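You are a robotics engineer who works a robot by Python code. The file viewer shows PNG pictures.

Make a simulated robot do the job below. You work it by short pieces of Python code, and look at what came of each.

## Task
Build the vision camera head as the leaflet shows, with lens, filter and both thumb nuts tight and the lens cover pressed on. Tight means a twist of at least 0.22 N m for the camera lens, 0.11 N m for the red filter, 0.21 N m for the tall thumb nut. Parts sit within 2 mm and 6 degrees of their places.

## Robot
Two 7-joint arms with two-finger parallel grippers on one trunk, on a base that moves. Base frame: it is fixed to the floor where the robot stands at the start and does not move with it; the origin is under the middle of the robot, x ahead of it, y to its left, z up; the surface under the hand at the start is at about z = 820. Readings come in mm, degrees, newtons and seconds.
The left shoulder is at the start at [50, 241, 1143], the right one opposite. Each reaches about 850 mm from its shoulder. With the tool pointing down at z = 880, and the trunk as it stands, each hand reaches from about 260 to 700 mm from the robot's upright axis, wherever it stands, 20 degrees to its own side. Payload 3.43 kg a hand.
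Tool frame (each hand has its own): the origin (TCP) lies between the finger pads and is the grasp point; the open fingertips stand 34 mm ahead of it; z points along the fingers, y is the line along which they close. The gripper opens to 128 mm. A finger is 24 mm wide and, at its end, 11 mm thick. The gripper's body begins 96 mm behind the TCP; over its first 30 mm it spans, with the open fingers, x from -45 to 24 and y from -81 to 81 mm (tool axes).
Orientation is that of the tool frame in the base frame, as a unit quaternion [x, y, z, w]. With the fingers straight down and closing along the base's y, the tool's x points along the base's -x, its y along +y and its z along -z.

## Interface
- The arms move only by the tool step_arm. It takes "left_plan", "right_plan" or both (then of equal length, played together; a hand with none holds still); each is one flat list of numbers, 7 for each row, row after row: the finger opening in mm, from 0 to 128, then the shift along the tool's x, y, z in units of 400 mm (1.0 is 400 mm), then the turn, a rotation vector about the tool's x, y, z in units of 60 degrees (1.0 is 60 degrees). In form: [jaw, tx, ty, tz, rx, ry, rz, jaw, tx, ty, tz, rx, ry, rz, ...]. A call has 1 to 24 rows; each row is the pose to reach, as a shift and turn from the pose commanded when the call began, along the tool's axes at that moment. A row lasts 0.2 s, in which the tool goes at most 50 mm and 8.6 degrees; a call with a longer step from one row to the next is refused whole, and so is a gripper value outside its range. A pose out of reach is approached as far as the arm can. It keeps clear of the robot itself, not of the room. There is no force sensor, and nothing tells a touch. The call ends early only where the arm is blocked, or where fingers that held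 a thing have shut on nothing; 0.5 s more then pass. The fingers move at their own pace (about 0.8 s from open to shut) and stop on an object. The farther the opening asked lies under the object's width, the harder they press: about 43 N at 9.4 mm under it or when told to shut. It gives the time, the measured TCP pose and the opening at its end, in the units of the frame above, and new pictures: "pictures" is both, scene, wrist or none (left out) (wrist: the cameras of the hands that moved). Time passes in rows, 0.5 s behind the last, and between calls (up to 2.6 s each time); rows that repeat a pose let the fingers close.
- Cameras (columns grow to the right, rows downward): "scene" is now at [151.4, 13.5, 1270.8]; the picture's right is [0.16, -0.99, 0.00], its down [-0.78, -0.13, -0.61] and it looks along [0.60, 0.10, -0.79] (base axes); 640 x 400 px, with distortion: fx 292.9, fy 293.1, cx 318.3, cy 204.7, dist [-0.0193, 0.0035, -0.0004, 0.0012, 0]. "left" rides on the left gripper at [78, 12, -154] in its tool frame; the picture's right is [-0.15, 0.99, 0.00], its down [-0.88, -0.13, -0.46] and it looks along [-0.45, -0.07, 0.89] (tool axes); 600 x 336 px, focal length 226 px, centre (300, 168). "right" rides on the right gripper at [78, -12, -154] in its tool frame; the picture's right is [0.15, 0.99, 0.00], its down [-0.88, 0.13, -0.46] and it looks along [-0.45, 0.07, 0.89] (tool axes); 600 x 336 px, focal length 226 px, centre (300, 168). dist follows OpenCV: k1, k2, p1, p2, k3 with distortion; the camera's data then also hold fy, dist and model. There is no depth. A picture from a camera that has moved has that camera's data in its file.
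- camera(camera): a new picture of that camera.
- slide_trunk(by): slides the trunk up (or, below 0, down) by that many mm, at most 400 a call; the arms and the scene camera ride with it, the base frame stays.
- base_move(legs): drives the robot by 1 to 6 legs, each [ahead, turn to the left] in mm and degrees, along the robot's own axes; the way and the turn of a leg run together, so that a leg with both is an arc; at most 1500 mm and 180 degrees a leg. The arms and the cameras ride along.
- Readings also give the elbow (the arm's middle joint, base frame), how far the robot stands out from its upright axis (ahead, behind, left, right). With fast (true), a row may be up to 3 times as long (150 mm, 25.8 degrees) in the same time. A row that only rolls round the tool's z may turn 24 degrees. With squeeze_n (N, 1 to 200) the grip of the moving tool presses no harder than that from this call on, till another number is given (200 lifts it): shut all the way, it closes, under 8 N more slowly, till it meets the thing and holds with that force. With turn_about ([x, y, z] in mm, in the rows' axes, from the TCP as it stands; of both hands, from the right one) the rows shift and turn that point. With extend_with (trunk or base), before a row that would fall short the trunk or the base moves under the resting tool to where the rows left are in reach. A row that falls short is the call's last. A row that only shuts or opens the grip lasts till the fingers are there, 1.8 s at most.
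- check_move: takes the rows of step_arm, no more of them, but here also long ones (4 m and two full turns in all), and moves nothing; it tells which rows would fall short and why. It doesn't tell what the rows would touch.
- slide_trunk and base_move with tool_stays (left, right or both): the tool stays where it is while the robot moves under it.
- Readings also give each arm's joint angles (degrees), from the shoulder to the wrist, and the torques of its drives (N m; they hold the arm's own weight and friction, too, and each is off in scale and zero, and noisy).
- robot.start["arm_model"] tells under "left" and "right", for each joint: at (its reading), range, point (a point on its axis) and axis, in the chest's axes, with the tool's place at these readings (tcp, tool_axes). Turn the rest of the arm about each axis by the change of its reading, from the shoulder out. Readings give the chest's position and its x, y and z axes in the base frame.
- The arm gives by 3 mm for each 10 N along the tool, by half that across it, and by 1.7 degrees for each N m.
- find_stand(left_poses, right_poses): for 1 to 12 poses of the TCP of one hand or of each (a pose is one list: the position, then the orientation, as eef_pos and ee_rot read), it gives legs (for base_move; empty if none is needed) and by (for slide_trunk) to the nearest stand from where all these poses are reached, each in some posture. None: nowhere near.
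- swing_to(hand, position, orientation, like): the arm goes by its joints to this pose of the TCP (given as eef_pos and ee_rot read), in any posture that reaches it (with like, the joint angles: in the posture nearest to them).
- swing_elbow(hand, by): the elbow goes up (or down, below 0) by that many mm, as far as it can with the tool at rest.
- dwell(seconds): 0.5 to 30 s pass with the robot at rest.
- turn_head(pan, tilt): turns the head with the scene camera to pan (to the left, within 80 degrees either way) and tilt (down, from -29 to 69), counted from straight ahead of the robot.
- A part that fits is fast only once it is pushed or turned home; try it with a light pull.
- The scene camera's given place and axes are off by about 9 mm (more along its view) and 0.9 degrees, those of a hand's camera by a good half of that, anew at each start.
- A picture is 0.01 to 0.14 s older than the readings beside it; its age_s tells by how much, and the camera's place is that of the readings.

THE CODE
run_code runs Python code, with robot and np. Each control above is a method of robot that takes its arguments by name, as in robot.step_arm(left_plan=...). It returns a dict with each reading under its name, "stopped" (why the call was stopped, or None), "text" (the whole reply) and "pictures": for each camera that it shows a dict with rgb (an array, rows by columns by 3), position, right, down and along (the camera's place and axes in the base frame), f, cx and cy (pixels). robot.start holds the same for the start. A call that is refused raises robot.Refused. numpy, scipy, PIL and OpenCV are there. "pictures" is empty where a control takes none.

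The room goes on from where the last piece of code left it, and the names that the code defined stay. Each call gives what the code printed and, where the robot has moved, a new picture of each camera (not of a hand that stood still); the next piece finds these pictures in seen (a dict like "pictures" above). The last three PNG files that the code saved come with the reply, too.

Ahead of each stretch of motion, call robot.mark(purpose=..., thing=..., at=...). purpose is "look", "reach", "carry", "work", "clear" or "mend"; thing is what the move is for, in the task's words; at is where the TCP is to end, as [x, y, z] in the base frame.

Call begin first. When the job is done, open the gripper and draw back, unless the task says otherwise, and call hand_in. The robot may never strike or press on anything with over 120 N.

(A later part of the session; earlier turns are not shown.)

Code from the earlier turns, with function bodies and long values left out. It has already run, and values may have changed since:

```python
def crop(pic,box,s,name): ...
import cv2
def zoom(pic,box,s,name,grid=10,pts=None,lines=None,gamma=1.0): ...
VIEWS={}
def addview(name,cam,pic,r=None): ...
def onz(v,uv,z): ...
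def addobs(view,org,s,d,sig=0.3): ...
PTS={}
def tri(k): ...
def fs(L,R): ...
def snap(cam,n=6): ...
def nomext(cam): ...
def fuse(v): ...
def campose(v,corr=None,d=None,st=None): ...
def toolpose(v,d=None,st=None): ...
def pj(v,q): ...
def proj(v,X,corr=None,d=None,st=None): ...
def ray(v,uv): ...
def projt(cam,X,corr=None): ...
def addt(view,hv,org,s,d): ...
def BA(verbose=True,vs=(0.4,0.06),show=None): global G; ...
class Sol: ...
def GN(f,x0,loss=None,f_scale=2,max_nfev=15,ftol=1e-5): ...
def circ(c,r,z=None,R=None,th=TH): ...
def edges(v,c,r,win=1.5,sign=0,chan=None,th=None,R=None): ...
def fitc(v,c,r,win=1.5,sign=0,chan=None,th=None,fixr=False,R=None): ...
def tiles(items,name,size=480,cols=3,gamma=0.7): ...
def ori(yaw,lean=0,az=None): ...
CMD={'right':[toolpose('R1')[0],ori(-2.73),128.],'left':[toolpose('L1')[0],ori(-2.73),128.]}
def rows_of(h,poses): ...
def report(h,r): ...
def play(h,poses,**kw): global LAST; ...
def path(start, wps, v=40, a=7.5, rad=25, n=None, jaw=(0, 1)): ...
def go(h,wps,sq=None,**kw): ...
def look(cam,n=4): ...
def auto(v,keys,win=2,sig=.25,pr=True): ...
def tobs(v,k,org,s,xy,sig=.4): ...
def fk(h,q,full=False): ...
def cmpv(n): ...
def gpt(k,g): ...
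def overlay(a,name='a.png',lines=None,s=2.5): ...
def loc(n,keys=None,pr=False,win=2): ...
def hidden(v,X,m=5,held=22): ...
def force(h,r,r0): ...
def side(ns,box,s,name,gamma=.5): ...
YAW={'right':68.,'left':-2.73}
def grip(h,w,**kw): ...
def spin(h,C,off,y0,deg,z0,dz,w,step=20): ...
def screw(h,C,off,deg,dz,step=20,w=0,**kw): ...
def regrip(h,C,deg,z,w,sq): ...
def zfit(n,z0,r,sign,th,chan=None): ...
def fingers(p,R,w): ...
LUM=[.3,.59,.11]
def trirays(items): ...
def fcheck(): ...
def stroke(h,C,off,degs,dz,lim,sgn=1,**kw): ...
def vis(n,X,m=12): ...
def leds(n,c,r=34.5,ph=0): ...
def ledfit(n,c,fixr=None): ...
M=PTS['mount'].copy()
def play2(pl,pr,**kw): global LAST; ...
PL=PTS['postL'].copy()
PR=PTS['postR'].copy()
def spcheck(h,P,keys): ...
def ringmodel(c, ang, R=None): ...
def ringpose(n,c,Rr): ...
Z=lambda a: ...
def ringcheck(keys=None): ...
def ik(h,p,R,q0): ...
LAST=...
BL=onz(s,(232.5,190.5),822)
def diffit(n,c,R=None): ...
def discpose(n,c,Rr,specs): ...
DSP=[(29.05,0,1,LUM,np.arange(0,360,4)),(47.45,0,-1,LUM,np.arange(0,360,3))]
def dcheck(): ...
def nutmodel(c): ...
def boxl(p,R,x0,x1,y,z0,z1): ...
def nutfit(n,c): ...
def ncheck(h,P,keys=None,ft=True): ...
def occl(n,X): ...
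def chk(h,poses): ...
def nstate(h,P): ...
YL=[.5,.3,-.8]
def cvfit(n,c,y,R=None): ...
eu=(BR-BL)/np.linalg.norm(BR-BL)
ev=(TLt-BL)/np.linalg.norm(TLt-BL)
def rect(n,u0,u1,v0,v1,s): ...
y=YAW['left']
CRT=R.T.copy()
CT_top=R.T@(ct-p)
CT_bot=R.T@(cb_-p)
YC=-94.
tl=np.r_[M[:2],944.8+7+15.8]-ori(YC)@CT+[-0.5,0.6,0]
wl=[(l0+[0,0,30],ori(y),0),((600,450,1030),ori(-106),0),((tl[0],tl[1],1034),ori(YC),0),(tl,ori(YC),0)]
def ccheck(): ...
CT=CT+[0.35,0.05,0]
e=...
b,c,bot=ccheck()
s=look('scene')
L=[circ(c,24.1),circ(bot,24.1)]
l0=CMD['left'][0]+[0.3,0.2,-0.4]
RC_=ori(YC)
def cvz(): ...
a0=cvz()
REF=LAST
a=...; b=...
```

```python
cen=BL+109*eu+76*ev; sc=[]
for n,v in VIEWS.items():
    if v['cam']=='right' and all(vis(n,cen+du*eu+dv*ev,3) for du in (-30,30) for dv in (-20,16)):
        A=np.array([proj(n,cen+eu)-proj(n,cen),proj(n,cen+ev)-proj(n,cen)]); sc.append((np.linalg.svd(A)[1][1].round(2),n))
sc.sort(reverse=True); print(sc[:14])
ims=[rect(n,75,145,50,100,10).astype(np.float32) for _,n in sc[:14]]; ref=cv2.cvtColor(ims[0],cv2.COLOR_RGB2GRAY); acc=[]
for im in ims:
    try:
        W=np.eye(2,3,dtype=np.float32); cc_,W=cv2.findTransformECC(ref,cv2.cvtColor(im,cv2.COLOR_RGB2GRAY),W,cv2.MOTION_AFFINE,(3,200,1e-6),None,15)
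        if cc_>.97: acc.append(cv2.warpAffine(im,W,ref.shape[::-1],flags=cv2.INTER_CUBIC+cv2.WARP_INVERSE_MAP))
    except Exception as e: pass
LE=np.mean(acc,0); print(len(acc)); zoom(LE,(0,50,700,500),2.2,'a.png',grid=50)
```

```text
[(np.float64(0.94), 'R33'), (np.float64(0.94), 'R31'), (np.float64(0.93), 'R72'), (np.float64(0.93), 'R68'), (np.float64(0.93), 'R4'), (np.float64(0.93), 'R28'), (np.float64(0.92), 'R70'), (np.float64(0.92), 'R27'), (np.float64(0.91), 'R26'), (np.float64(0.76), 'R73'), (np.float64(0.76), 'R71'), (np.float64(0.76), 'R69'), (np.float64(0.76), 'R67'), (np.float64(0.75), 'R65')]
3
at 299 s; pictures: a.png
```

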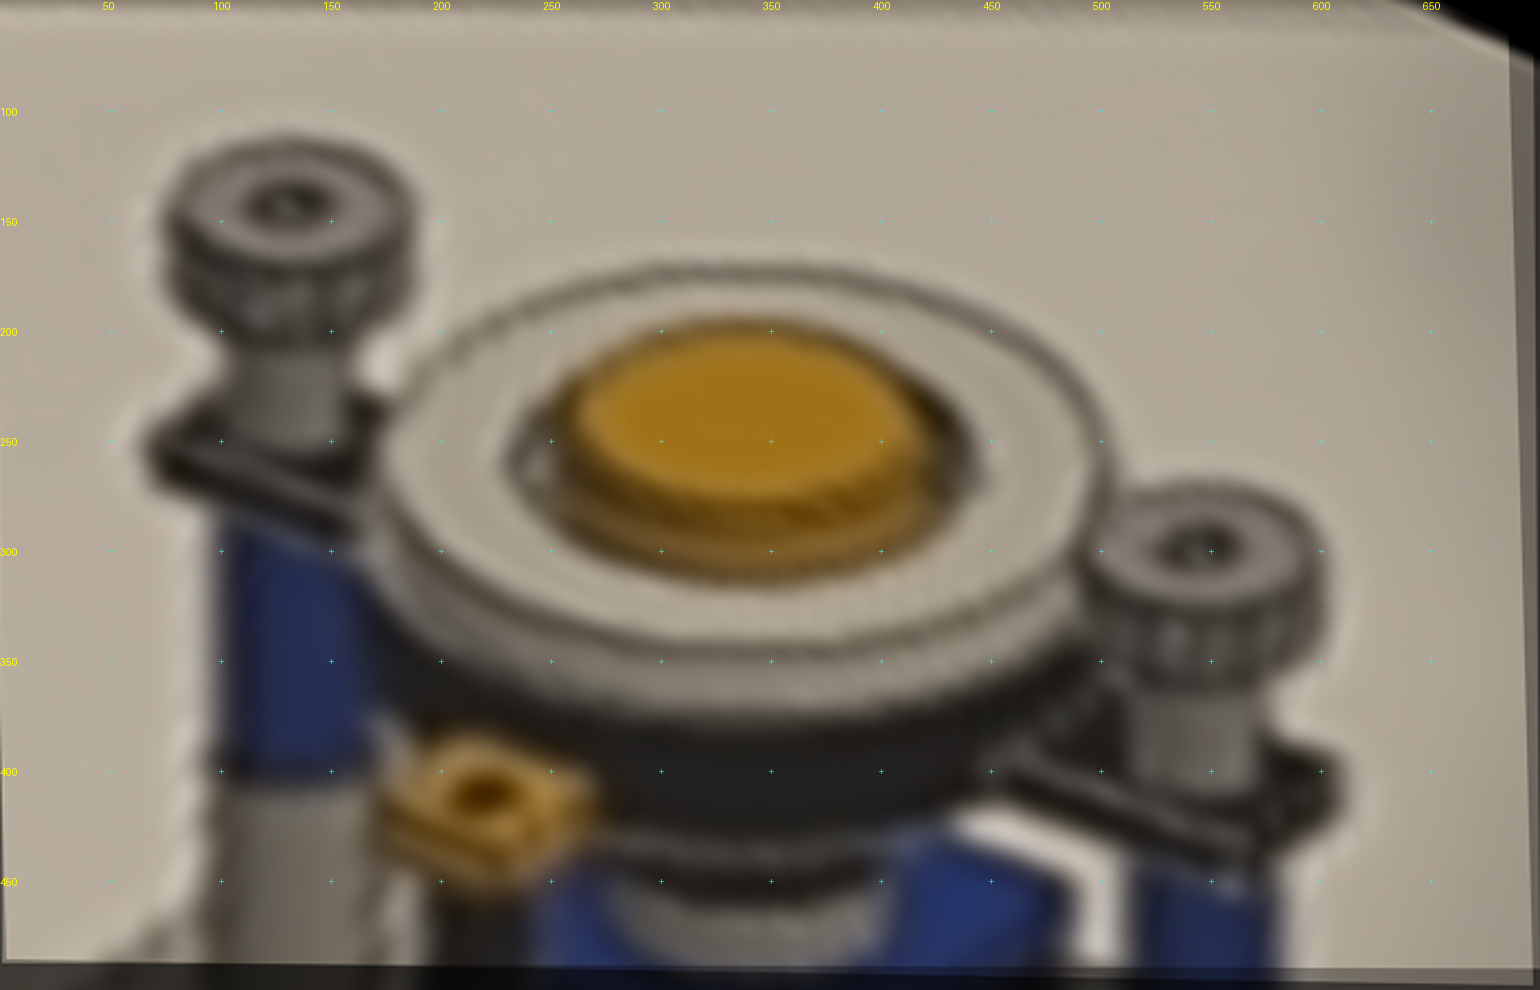

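```python
go('left',[(np.r_[l0[:2],973.5],RC_,13)],n=3); force('left',LAST,REF)
b=look('left'); p,R=loc(b,['NL','FL']); print('   tip z %.1f'%(p[2]-34))
t0=np.r_[l0[:2]+[0,0.3],998]
play('left',[(np.r_[l0[:2],983],RC_,13),(np.r_[l0[:2],993],RC_,13),(t0,RC_,13),(t0,RC_,58),(t0-[0,0,6],RC_,58),(t0-[0,0,11],RC_,58),(t0-[0,0,13],RC_,58),(t0-[0,0,13],RC_,0)],squeeze_n=12); REF=LAST
b=look('left'); p,R=loc(b,['NL','FL']); print('   tip z %.1f'%(p[2]-34)); a0=cvz()
go('left',[(np.r_[t0[:2],max(p[2],985)+1.8],RC_,0)],n=3); force('left',LAST,REF)
b=look('left'); p,R=loc(b,['NL','FL']); print('   tip z %.1f'%(p[2]-34)); a=cvz()
side([a0,a],(440,115,540,200),7,'b.png',gamma=.8)
```

```text
left t 299.6 stop None cmd [496.35 241.51 973.5 ] err [-0.35 -1.51 18.8 ] rot err [-0.01 -0.32 -0.13] yaw -94.1 w 13.2
    q [98.3, 38.1, -82.3, 121.3, 102.1, -97.5, -6.9] tau [-2.51, -2.66, -5.33, 1.61, -0.14, 1.38, 0.1]
    F on tool (chest axes) [-0.78  4.81 42.9 ] dtau [-11.93  -1.16 -11.21   3.77  -0.16   1.21   0.  ]
L58 tool [496.15 240.63 992.45] -cmd [-0.21 -0.88 18.95] [ 0.07 -0.43 -0.11] NL:0.1 FL:0.1
   tip z 958.4
left t 303.2 stop None cmd [496.35 241.81 985.  ] err [-0.25 -1.21  0.5 ] rot err [ 0.01  0.16 -0.3 ] yaw -94.3 w 47.6
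    q [97.5, 38.3, -82.4, 121.6, 101.6, -97.4, -6.9] tau [9.46, -0.31, 6.55, -1.98, -0.15, -0.11, 0.06]
L59 tool [496.32 241.35 985.93] -cmd [-0.03 -0.46  0.93] [ 0.1   0.12 -0.21] NL:0.1 FL:0.0
   tip z 951.9
R83 tool [ 503.6    41.64 1014.59] -cmd [-1.4   1.64 -0.41] [ 0.13  0.03 -0.15] NR:0.2 FR:0.2
   cover edge z 955.59 956.0
left t 303.9 stop None cmd [496.35 241.81 987.73] err [-0.25 -1.21 -2.23] rot err [ 0.01  0.16 -0.3 ] yaw -94.3 w 47.6
    q [97.5, 38.2, -82.4, 121.6, 101.6, -97.4, -6.9] tau [10.53, -0.96, 7.16, -1.82, -0.11, -0.17, 0.11]
    F on tool (chest axes) [ 0.34 -0.11 -2.63] dtau [ 1.07 -0.65  0.61  0.16  0.04 -0.06  0.05]
L60 tool [496.32 241.37 985.91] -cmd [-0.04 -0.44 -1.82] [ 0.11  0.14 -0.19] NL:0.1 FL:0.0
   tip z 951.9
R84 tool [ 503.76   41.66 1014.47] -cmd [-1.24  1.66 -0.53] [ 0.13  0.04 -0.15] NR:0.2 FR:0.2
   cover edge z 955.62 956.01
at 304 s; pictures: scene, left, b.png
```

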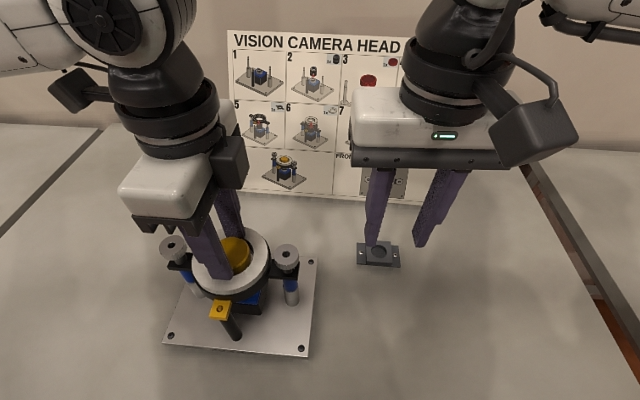

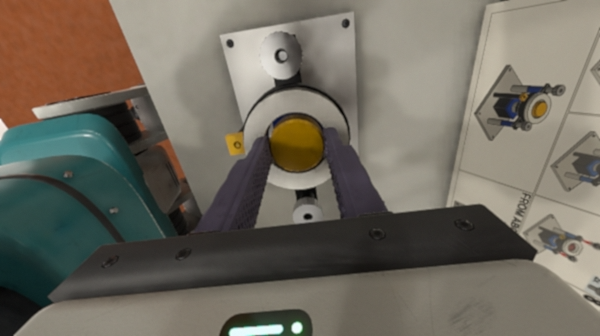

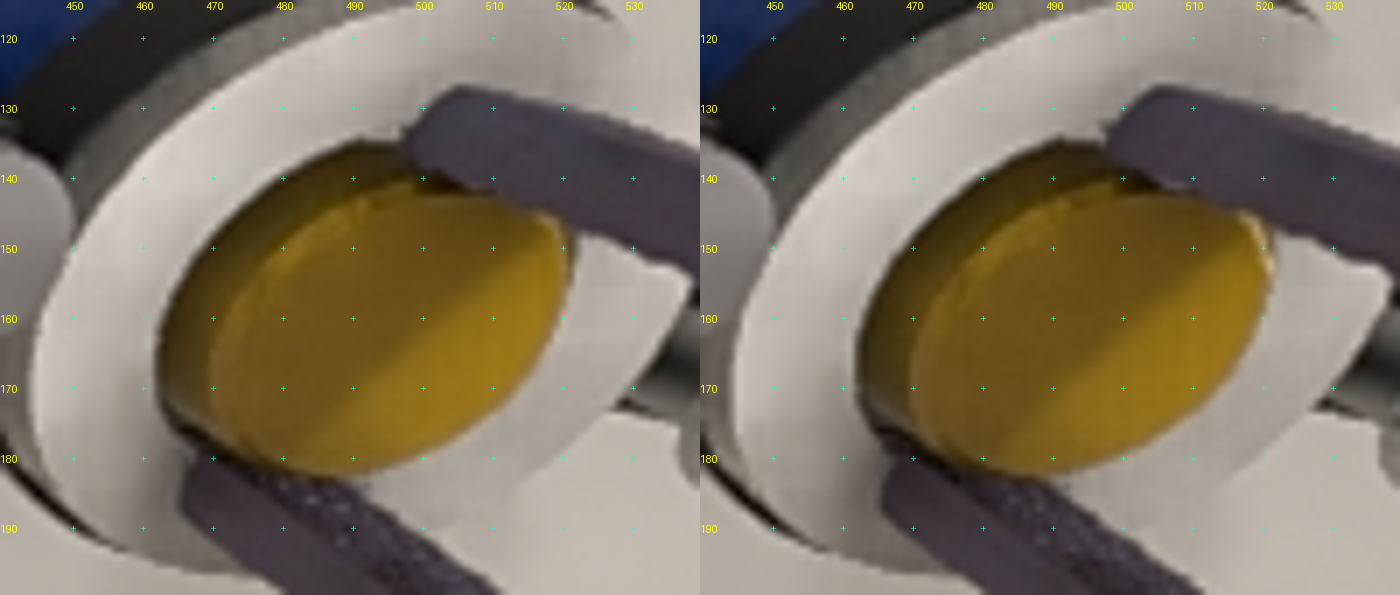

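```python
robot.mark(purpose="clear", thing="lens cover", at=[520,440,1060])
t1=np.r_[t0[:2],985.8]
play('left',[(t1,RC_,0),(t1,RC_,66)]+path((t1,RC_,66),[(t1+[0,0,55],RC_,66),((520,440,1060),ori(-70),90)],v=34,rad=20))
b=look('left',6); loc(b,[k for k in ('NL','NR','FL','FR') if vis(b,PTS[k],7) and not occl(b,PTS[k])]); a=look('right',6); loc(a,['NR','FR']); s=look('scene',6); loc(s,['NL','NR','FR'])
for n in (s,a):
    print(n,'diffuser',fitc(n,np.r_[M[:2],949.6],47.4,2.5,-1,LUM)[0]-M,'cover',fitc(n,np.r_[M[:2],956.3],24.1,2,-1,YL,th=np.arange(-40,100,3) if n==s else np.arange(10,130,3),fixr=True)[0]-M)
discpose(s,np.r_[M[:2],949.6],np.eye(3),[DSP[1]])
L=[circ(M,47.4,949.6),circ(M,22,958.2),circ(PL,15,964),circ(PR,15,964)]
tiles([(v,M+[0,0,35],115,[]) for v in (s,a,b)]+[(v,M+[0,0,35],115,L) for v in (s,a,b)],'a.png',size=520,gamma=.8)
```

```text
left t 307.0 stop None cmd [ 520.  440. 1060.] err [ 0.   0.1 -1. ] rot err [ 0.09 -0.07 -0.05] yaw -70.0 w 88.3
    q [104.7, 69.2, -76.9, 115.5, 107.1, -111.6, -17.0] tau [7.46, -2.32, 6.16, -2.56, 0.09, 0.03, 0.04]
L61 tool [ 520.13  439.93 1059.48] -cmd [ 0.13 -0.07 -0.52] [ 0.12 -0.11 -0.04] 
R85 tool [ 503.55   41.62 1014.46] -cmd [-1.45  1.62 -0.54] [ 0.13  0.04 -0.21] NR:0.2 FR:0.2
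S32 [-0.01 -0.1   0.05  0.01  0.01  0.01] NL:0.1 NR:0.0 FR:0.1
S32 diffuser [-0.19  0.25 57.76] cover [-0.31 -0.19 64.46]
R85 diffuser [-0.48  0.66 57.76] cover [-0.39 -0.98 64.46]
   disc S32 [497.48 242.25 947.53] tilt [ 0.36 -0.13] med 0.12
at 307 s; pictures: scene, left, a.png
```

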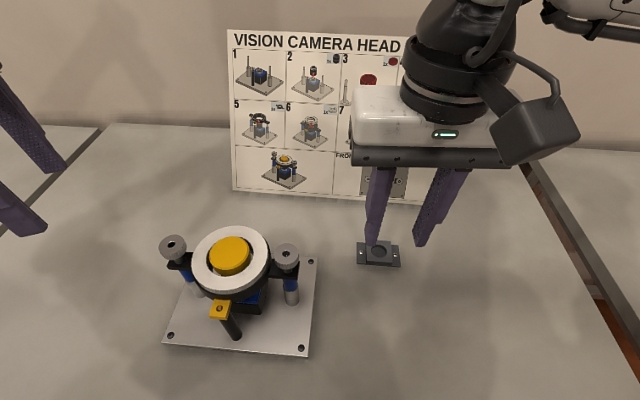

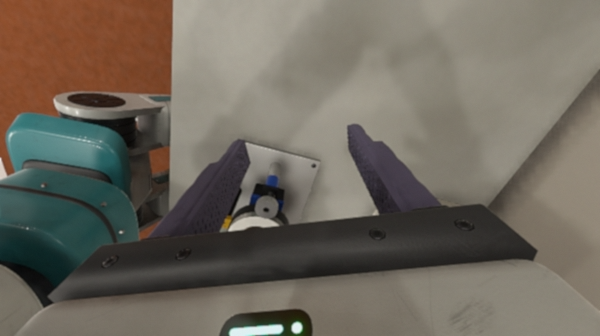

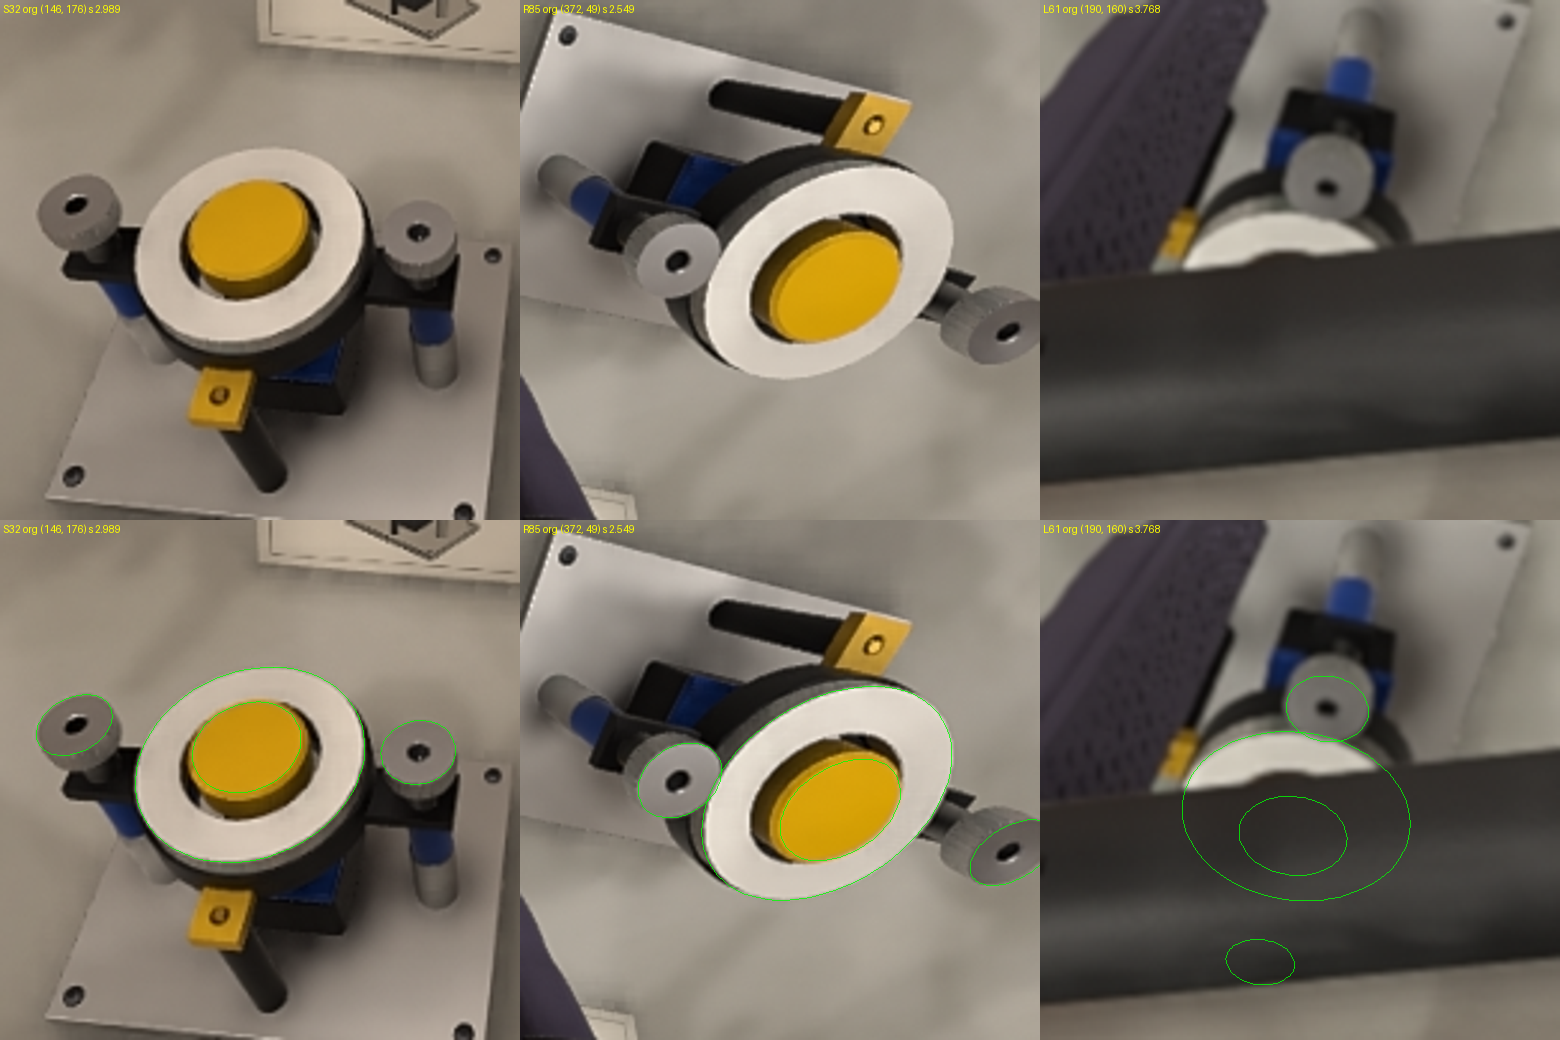

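Request:
hand_in()

```text
Handed in.
```

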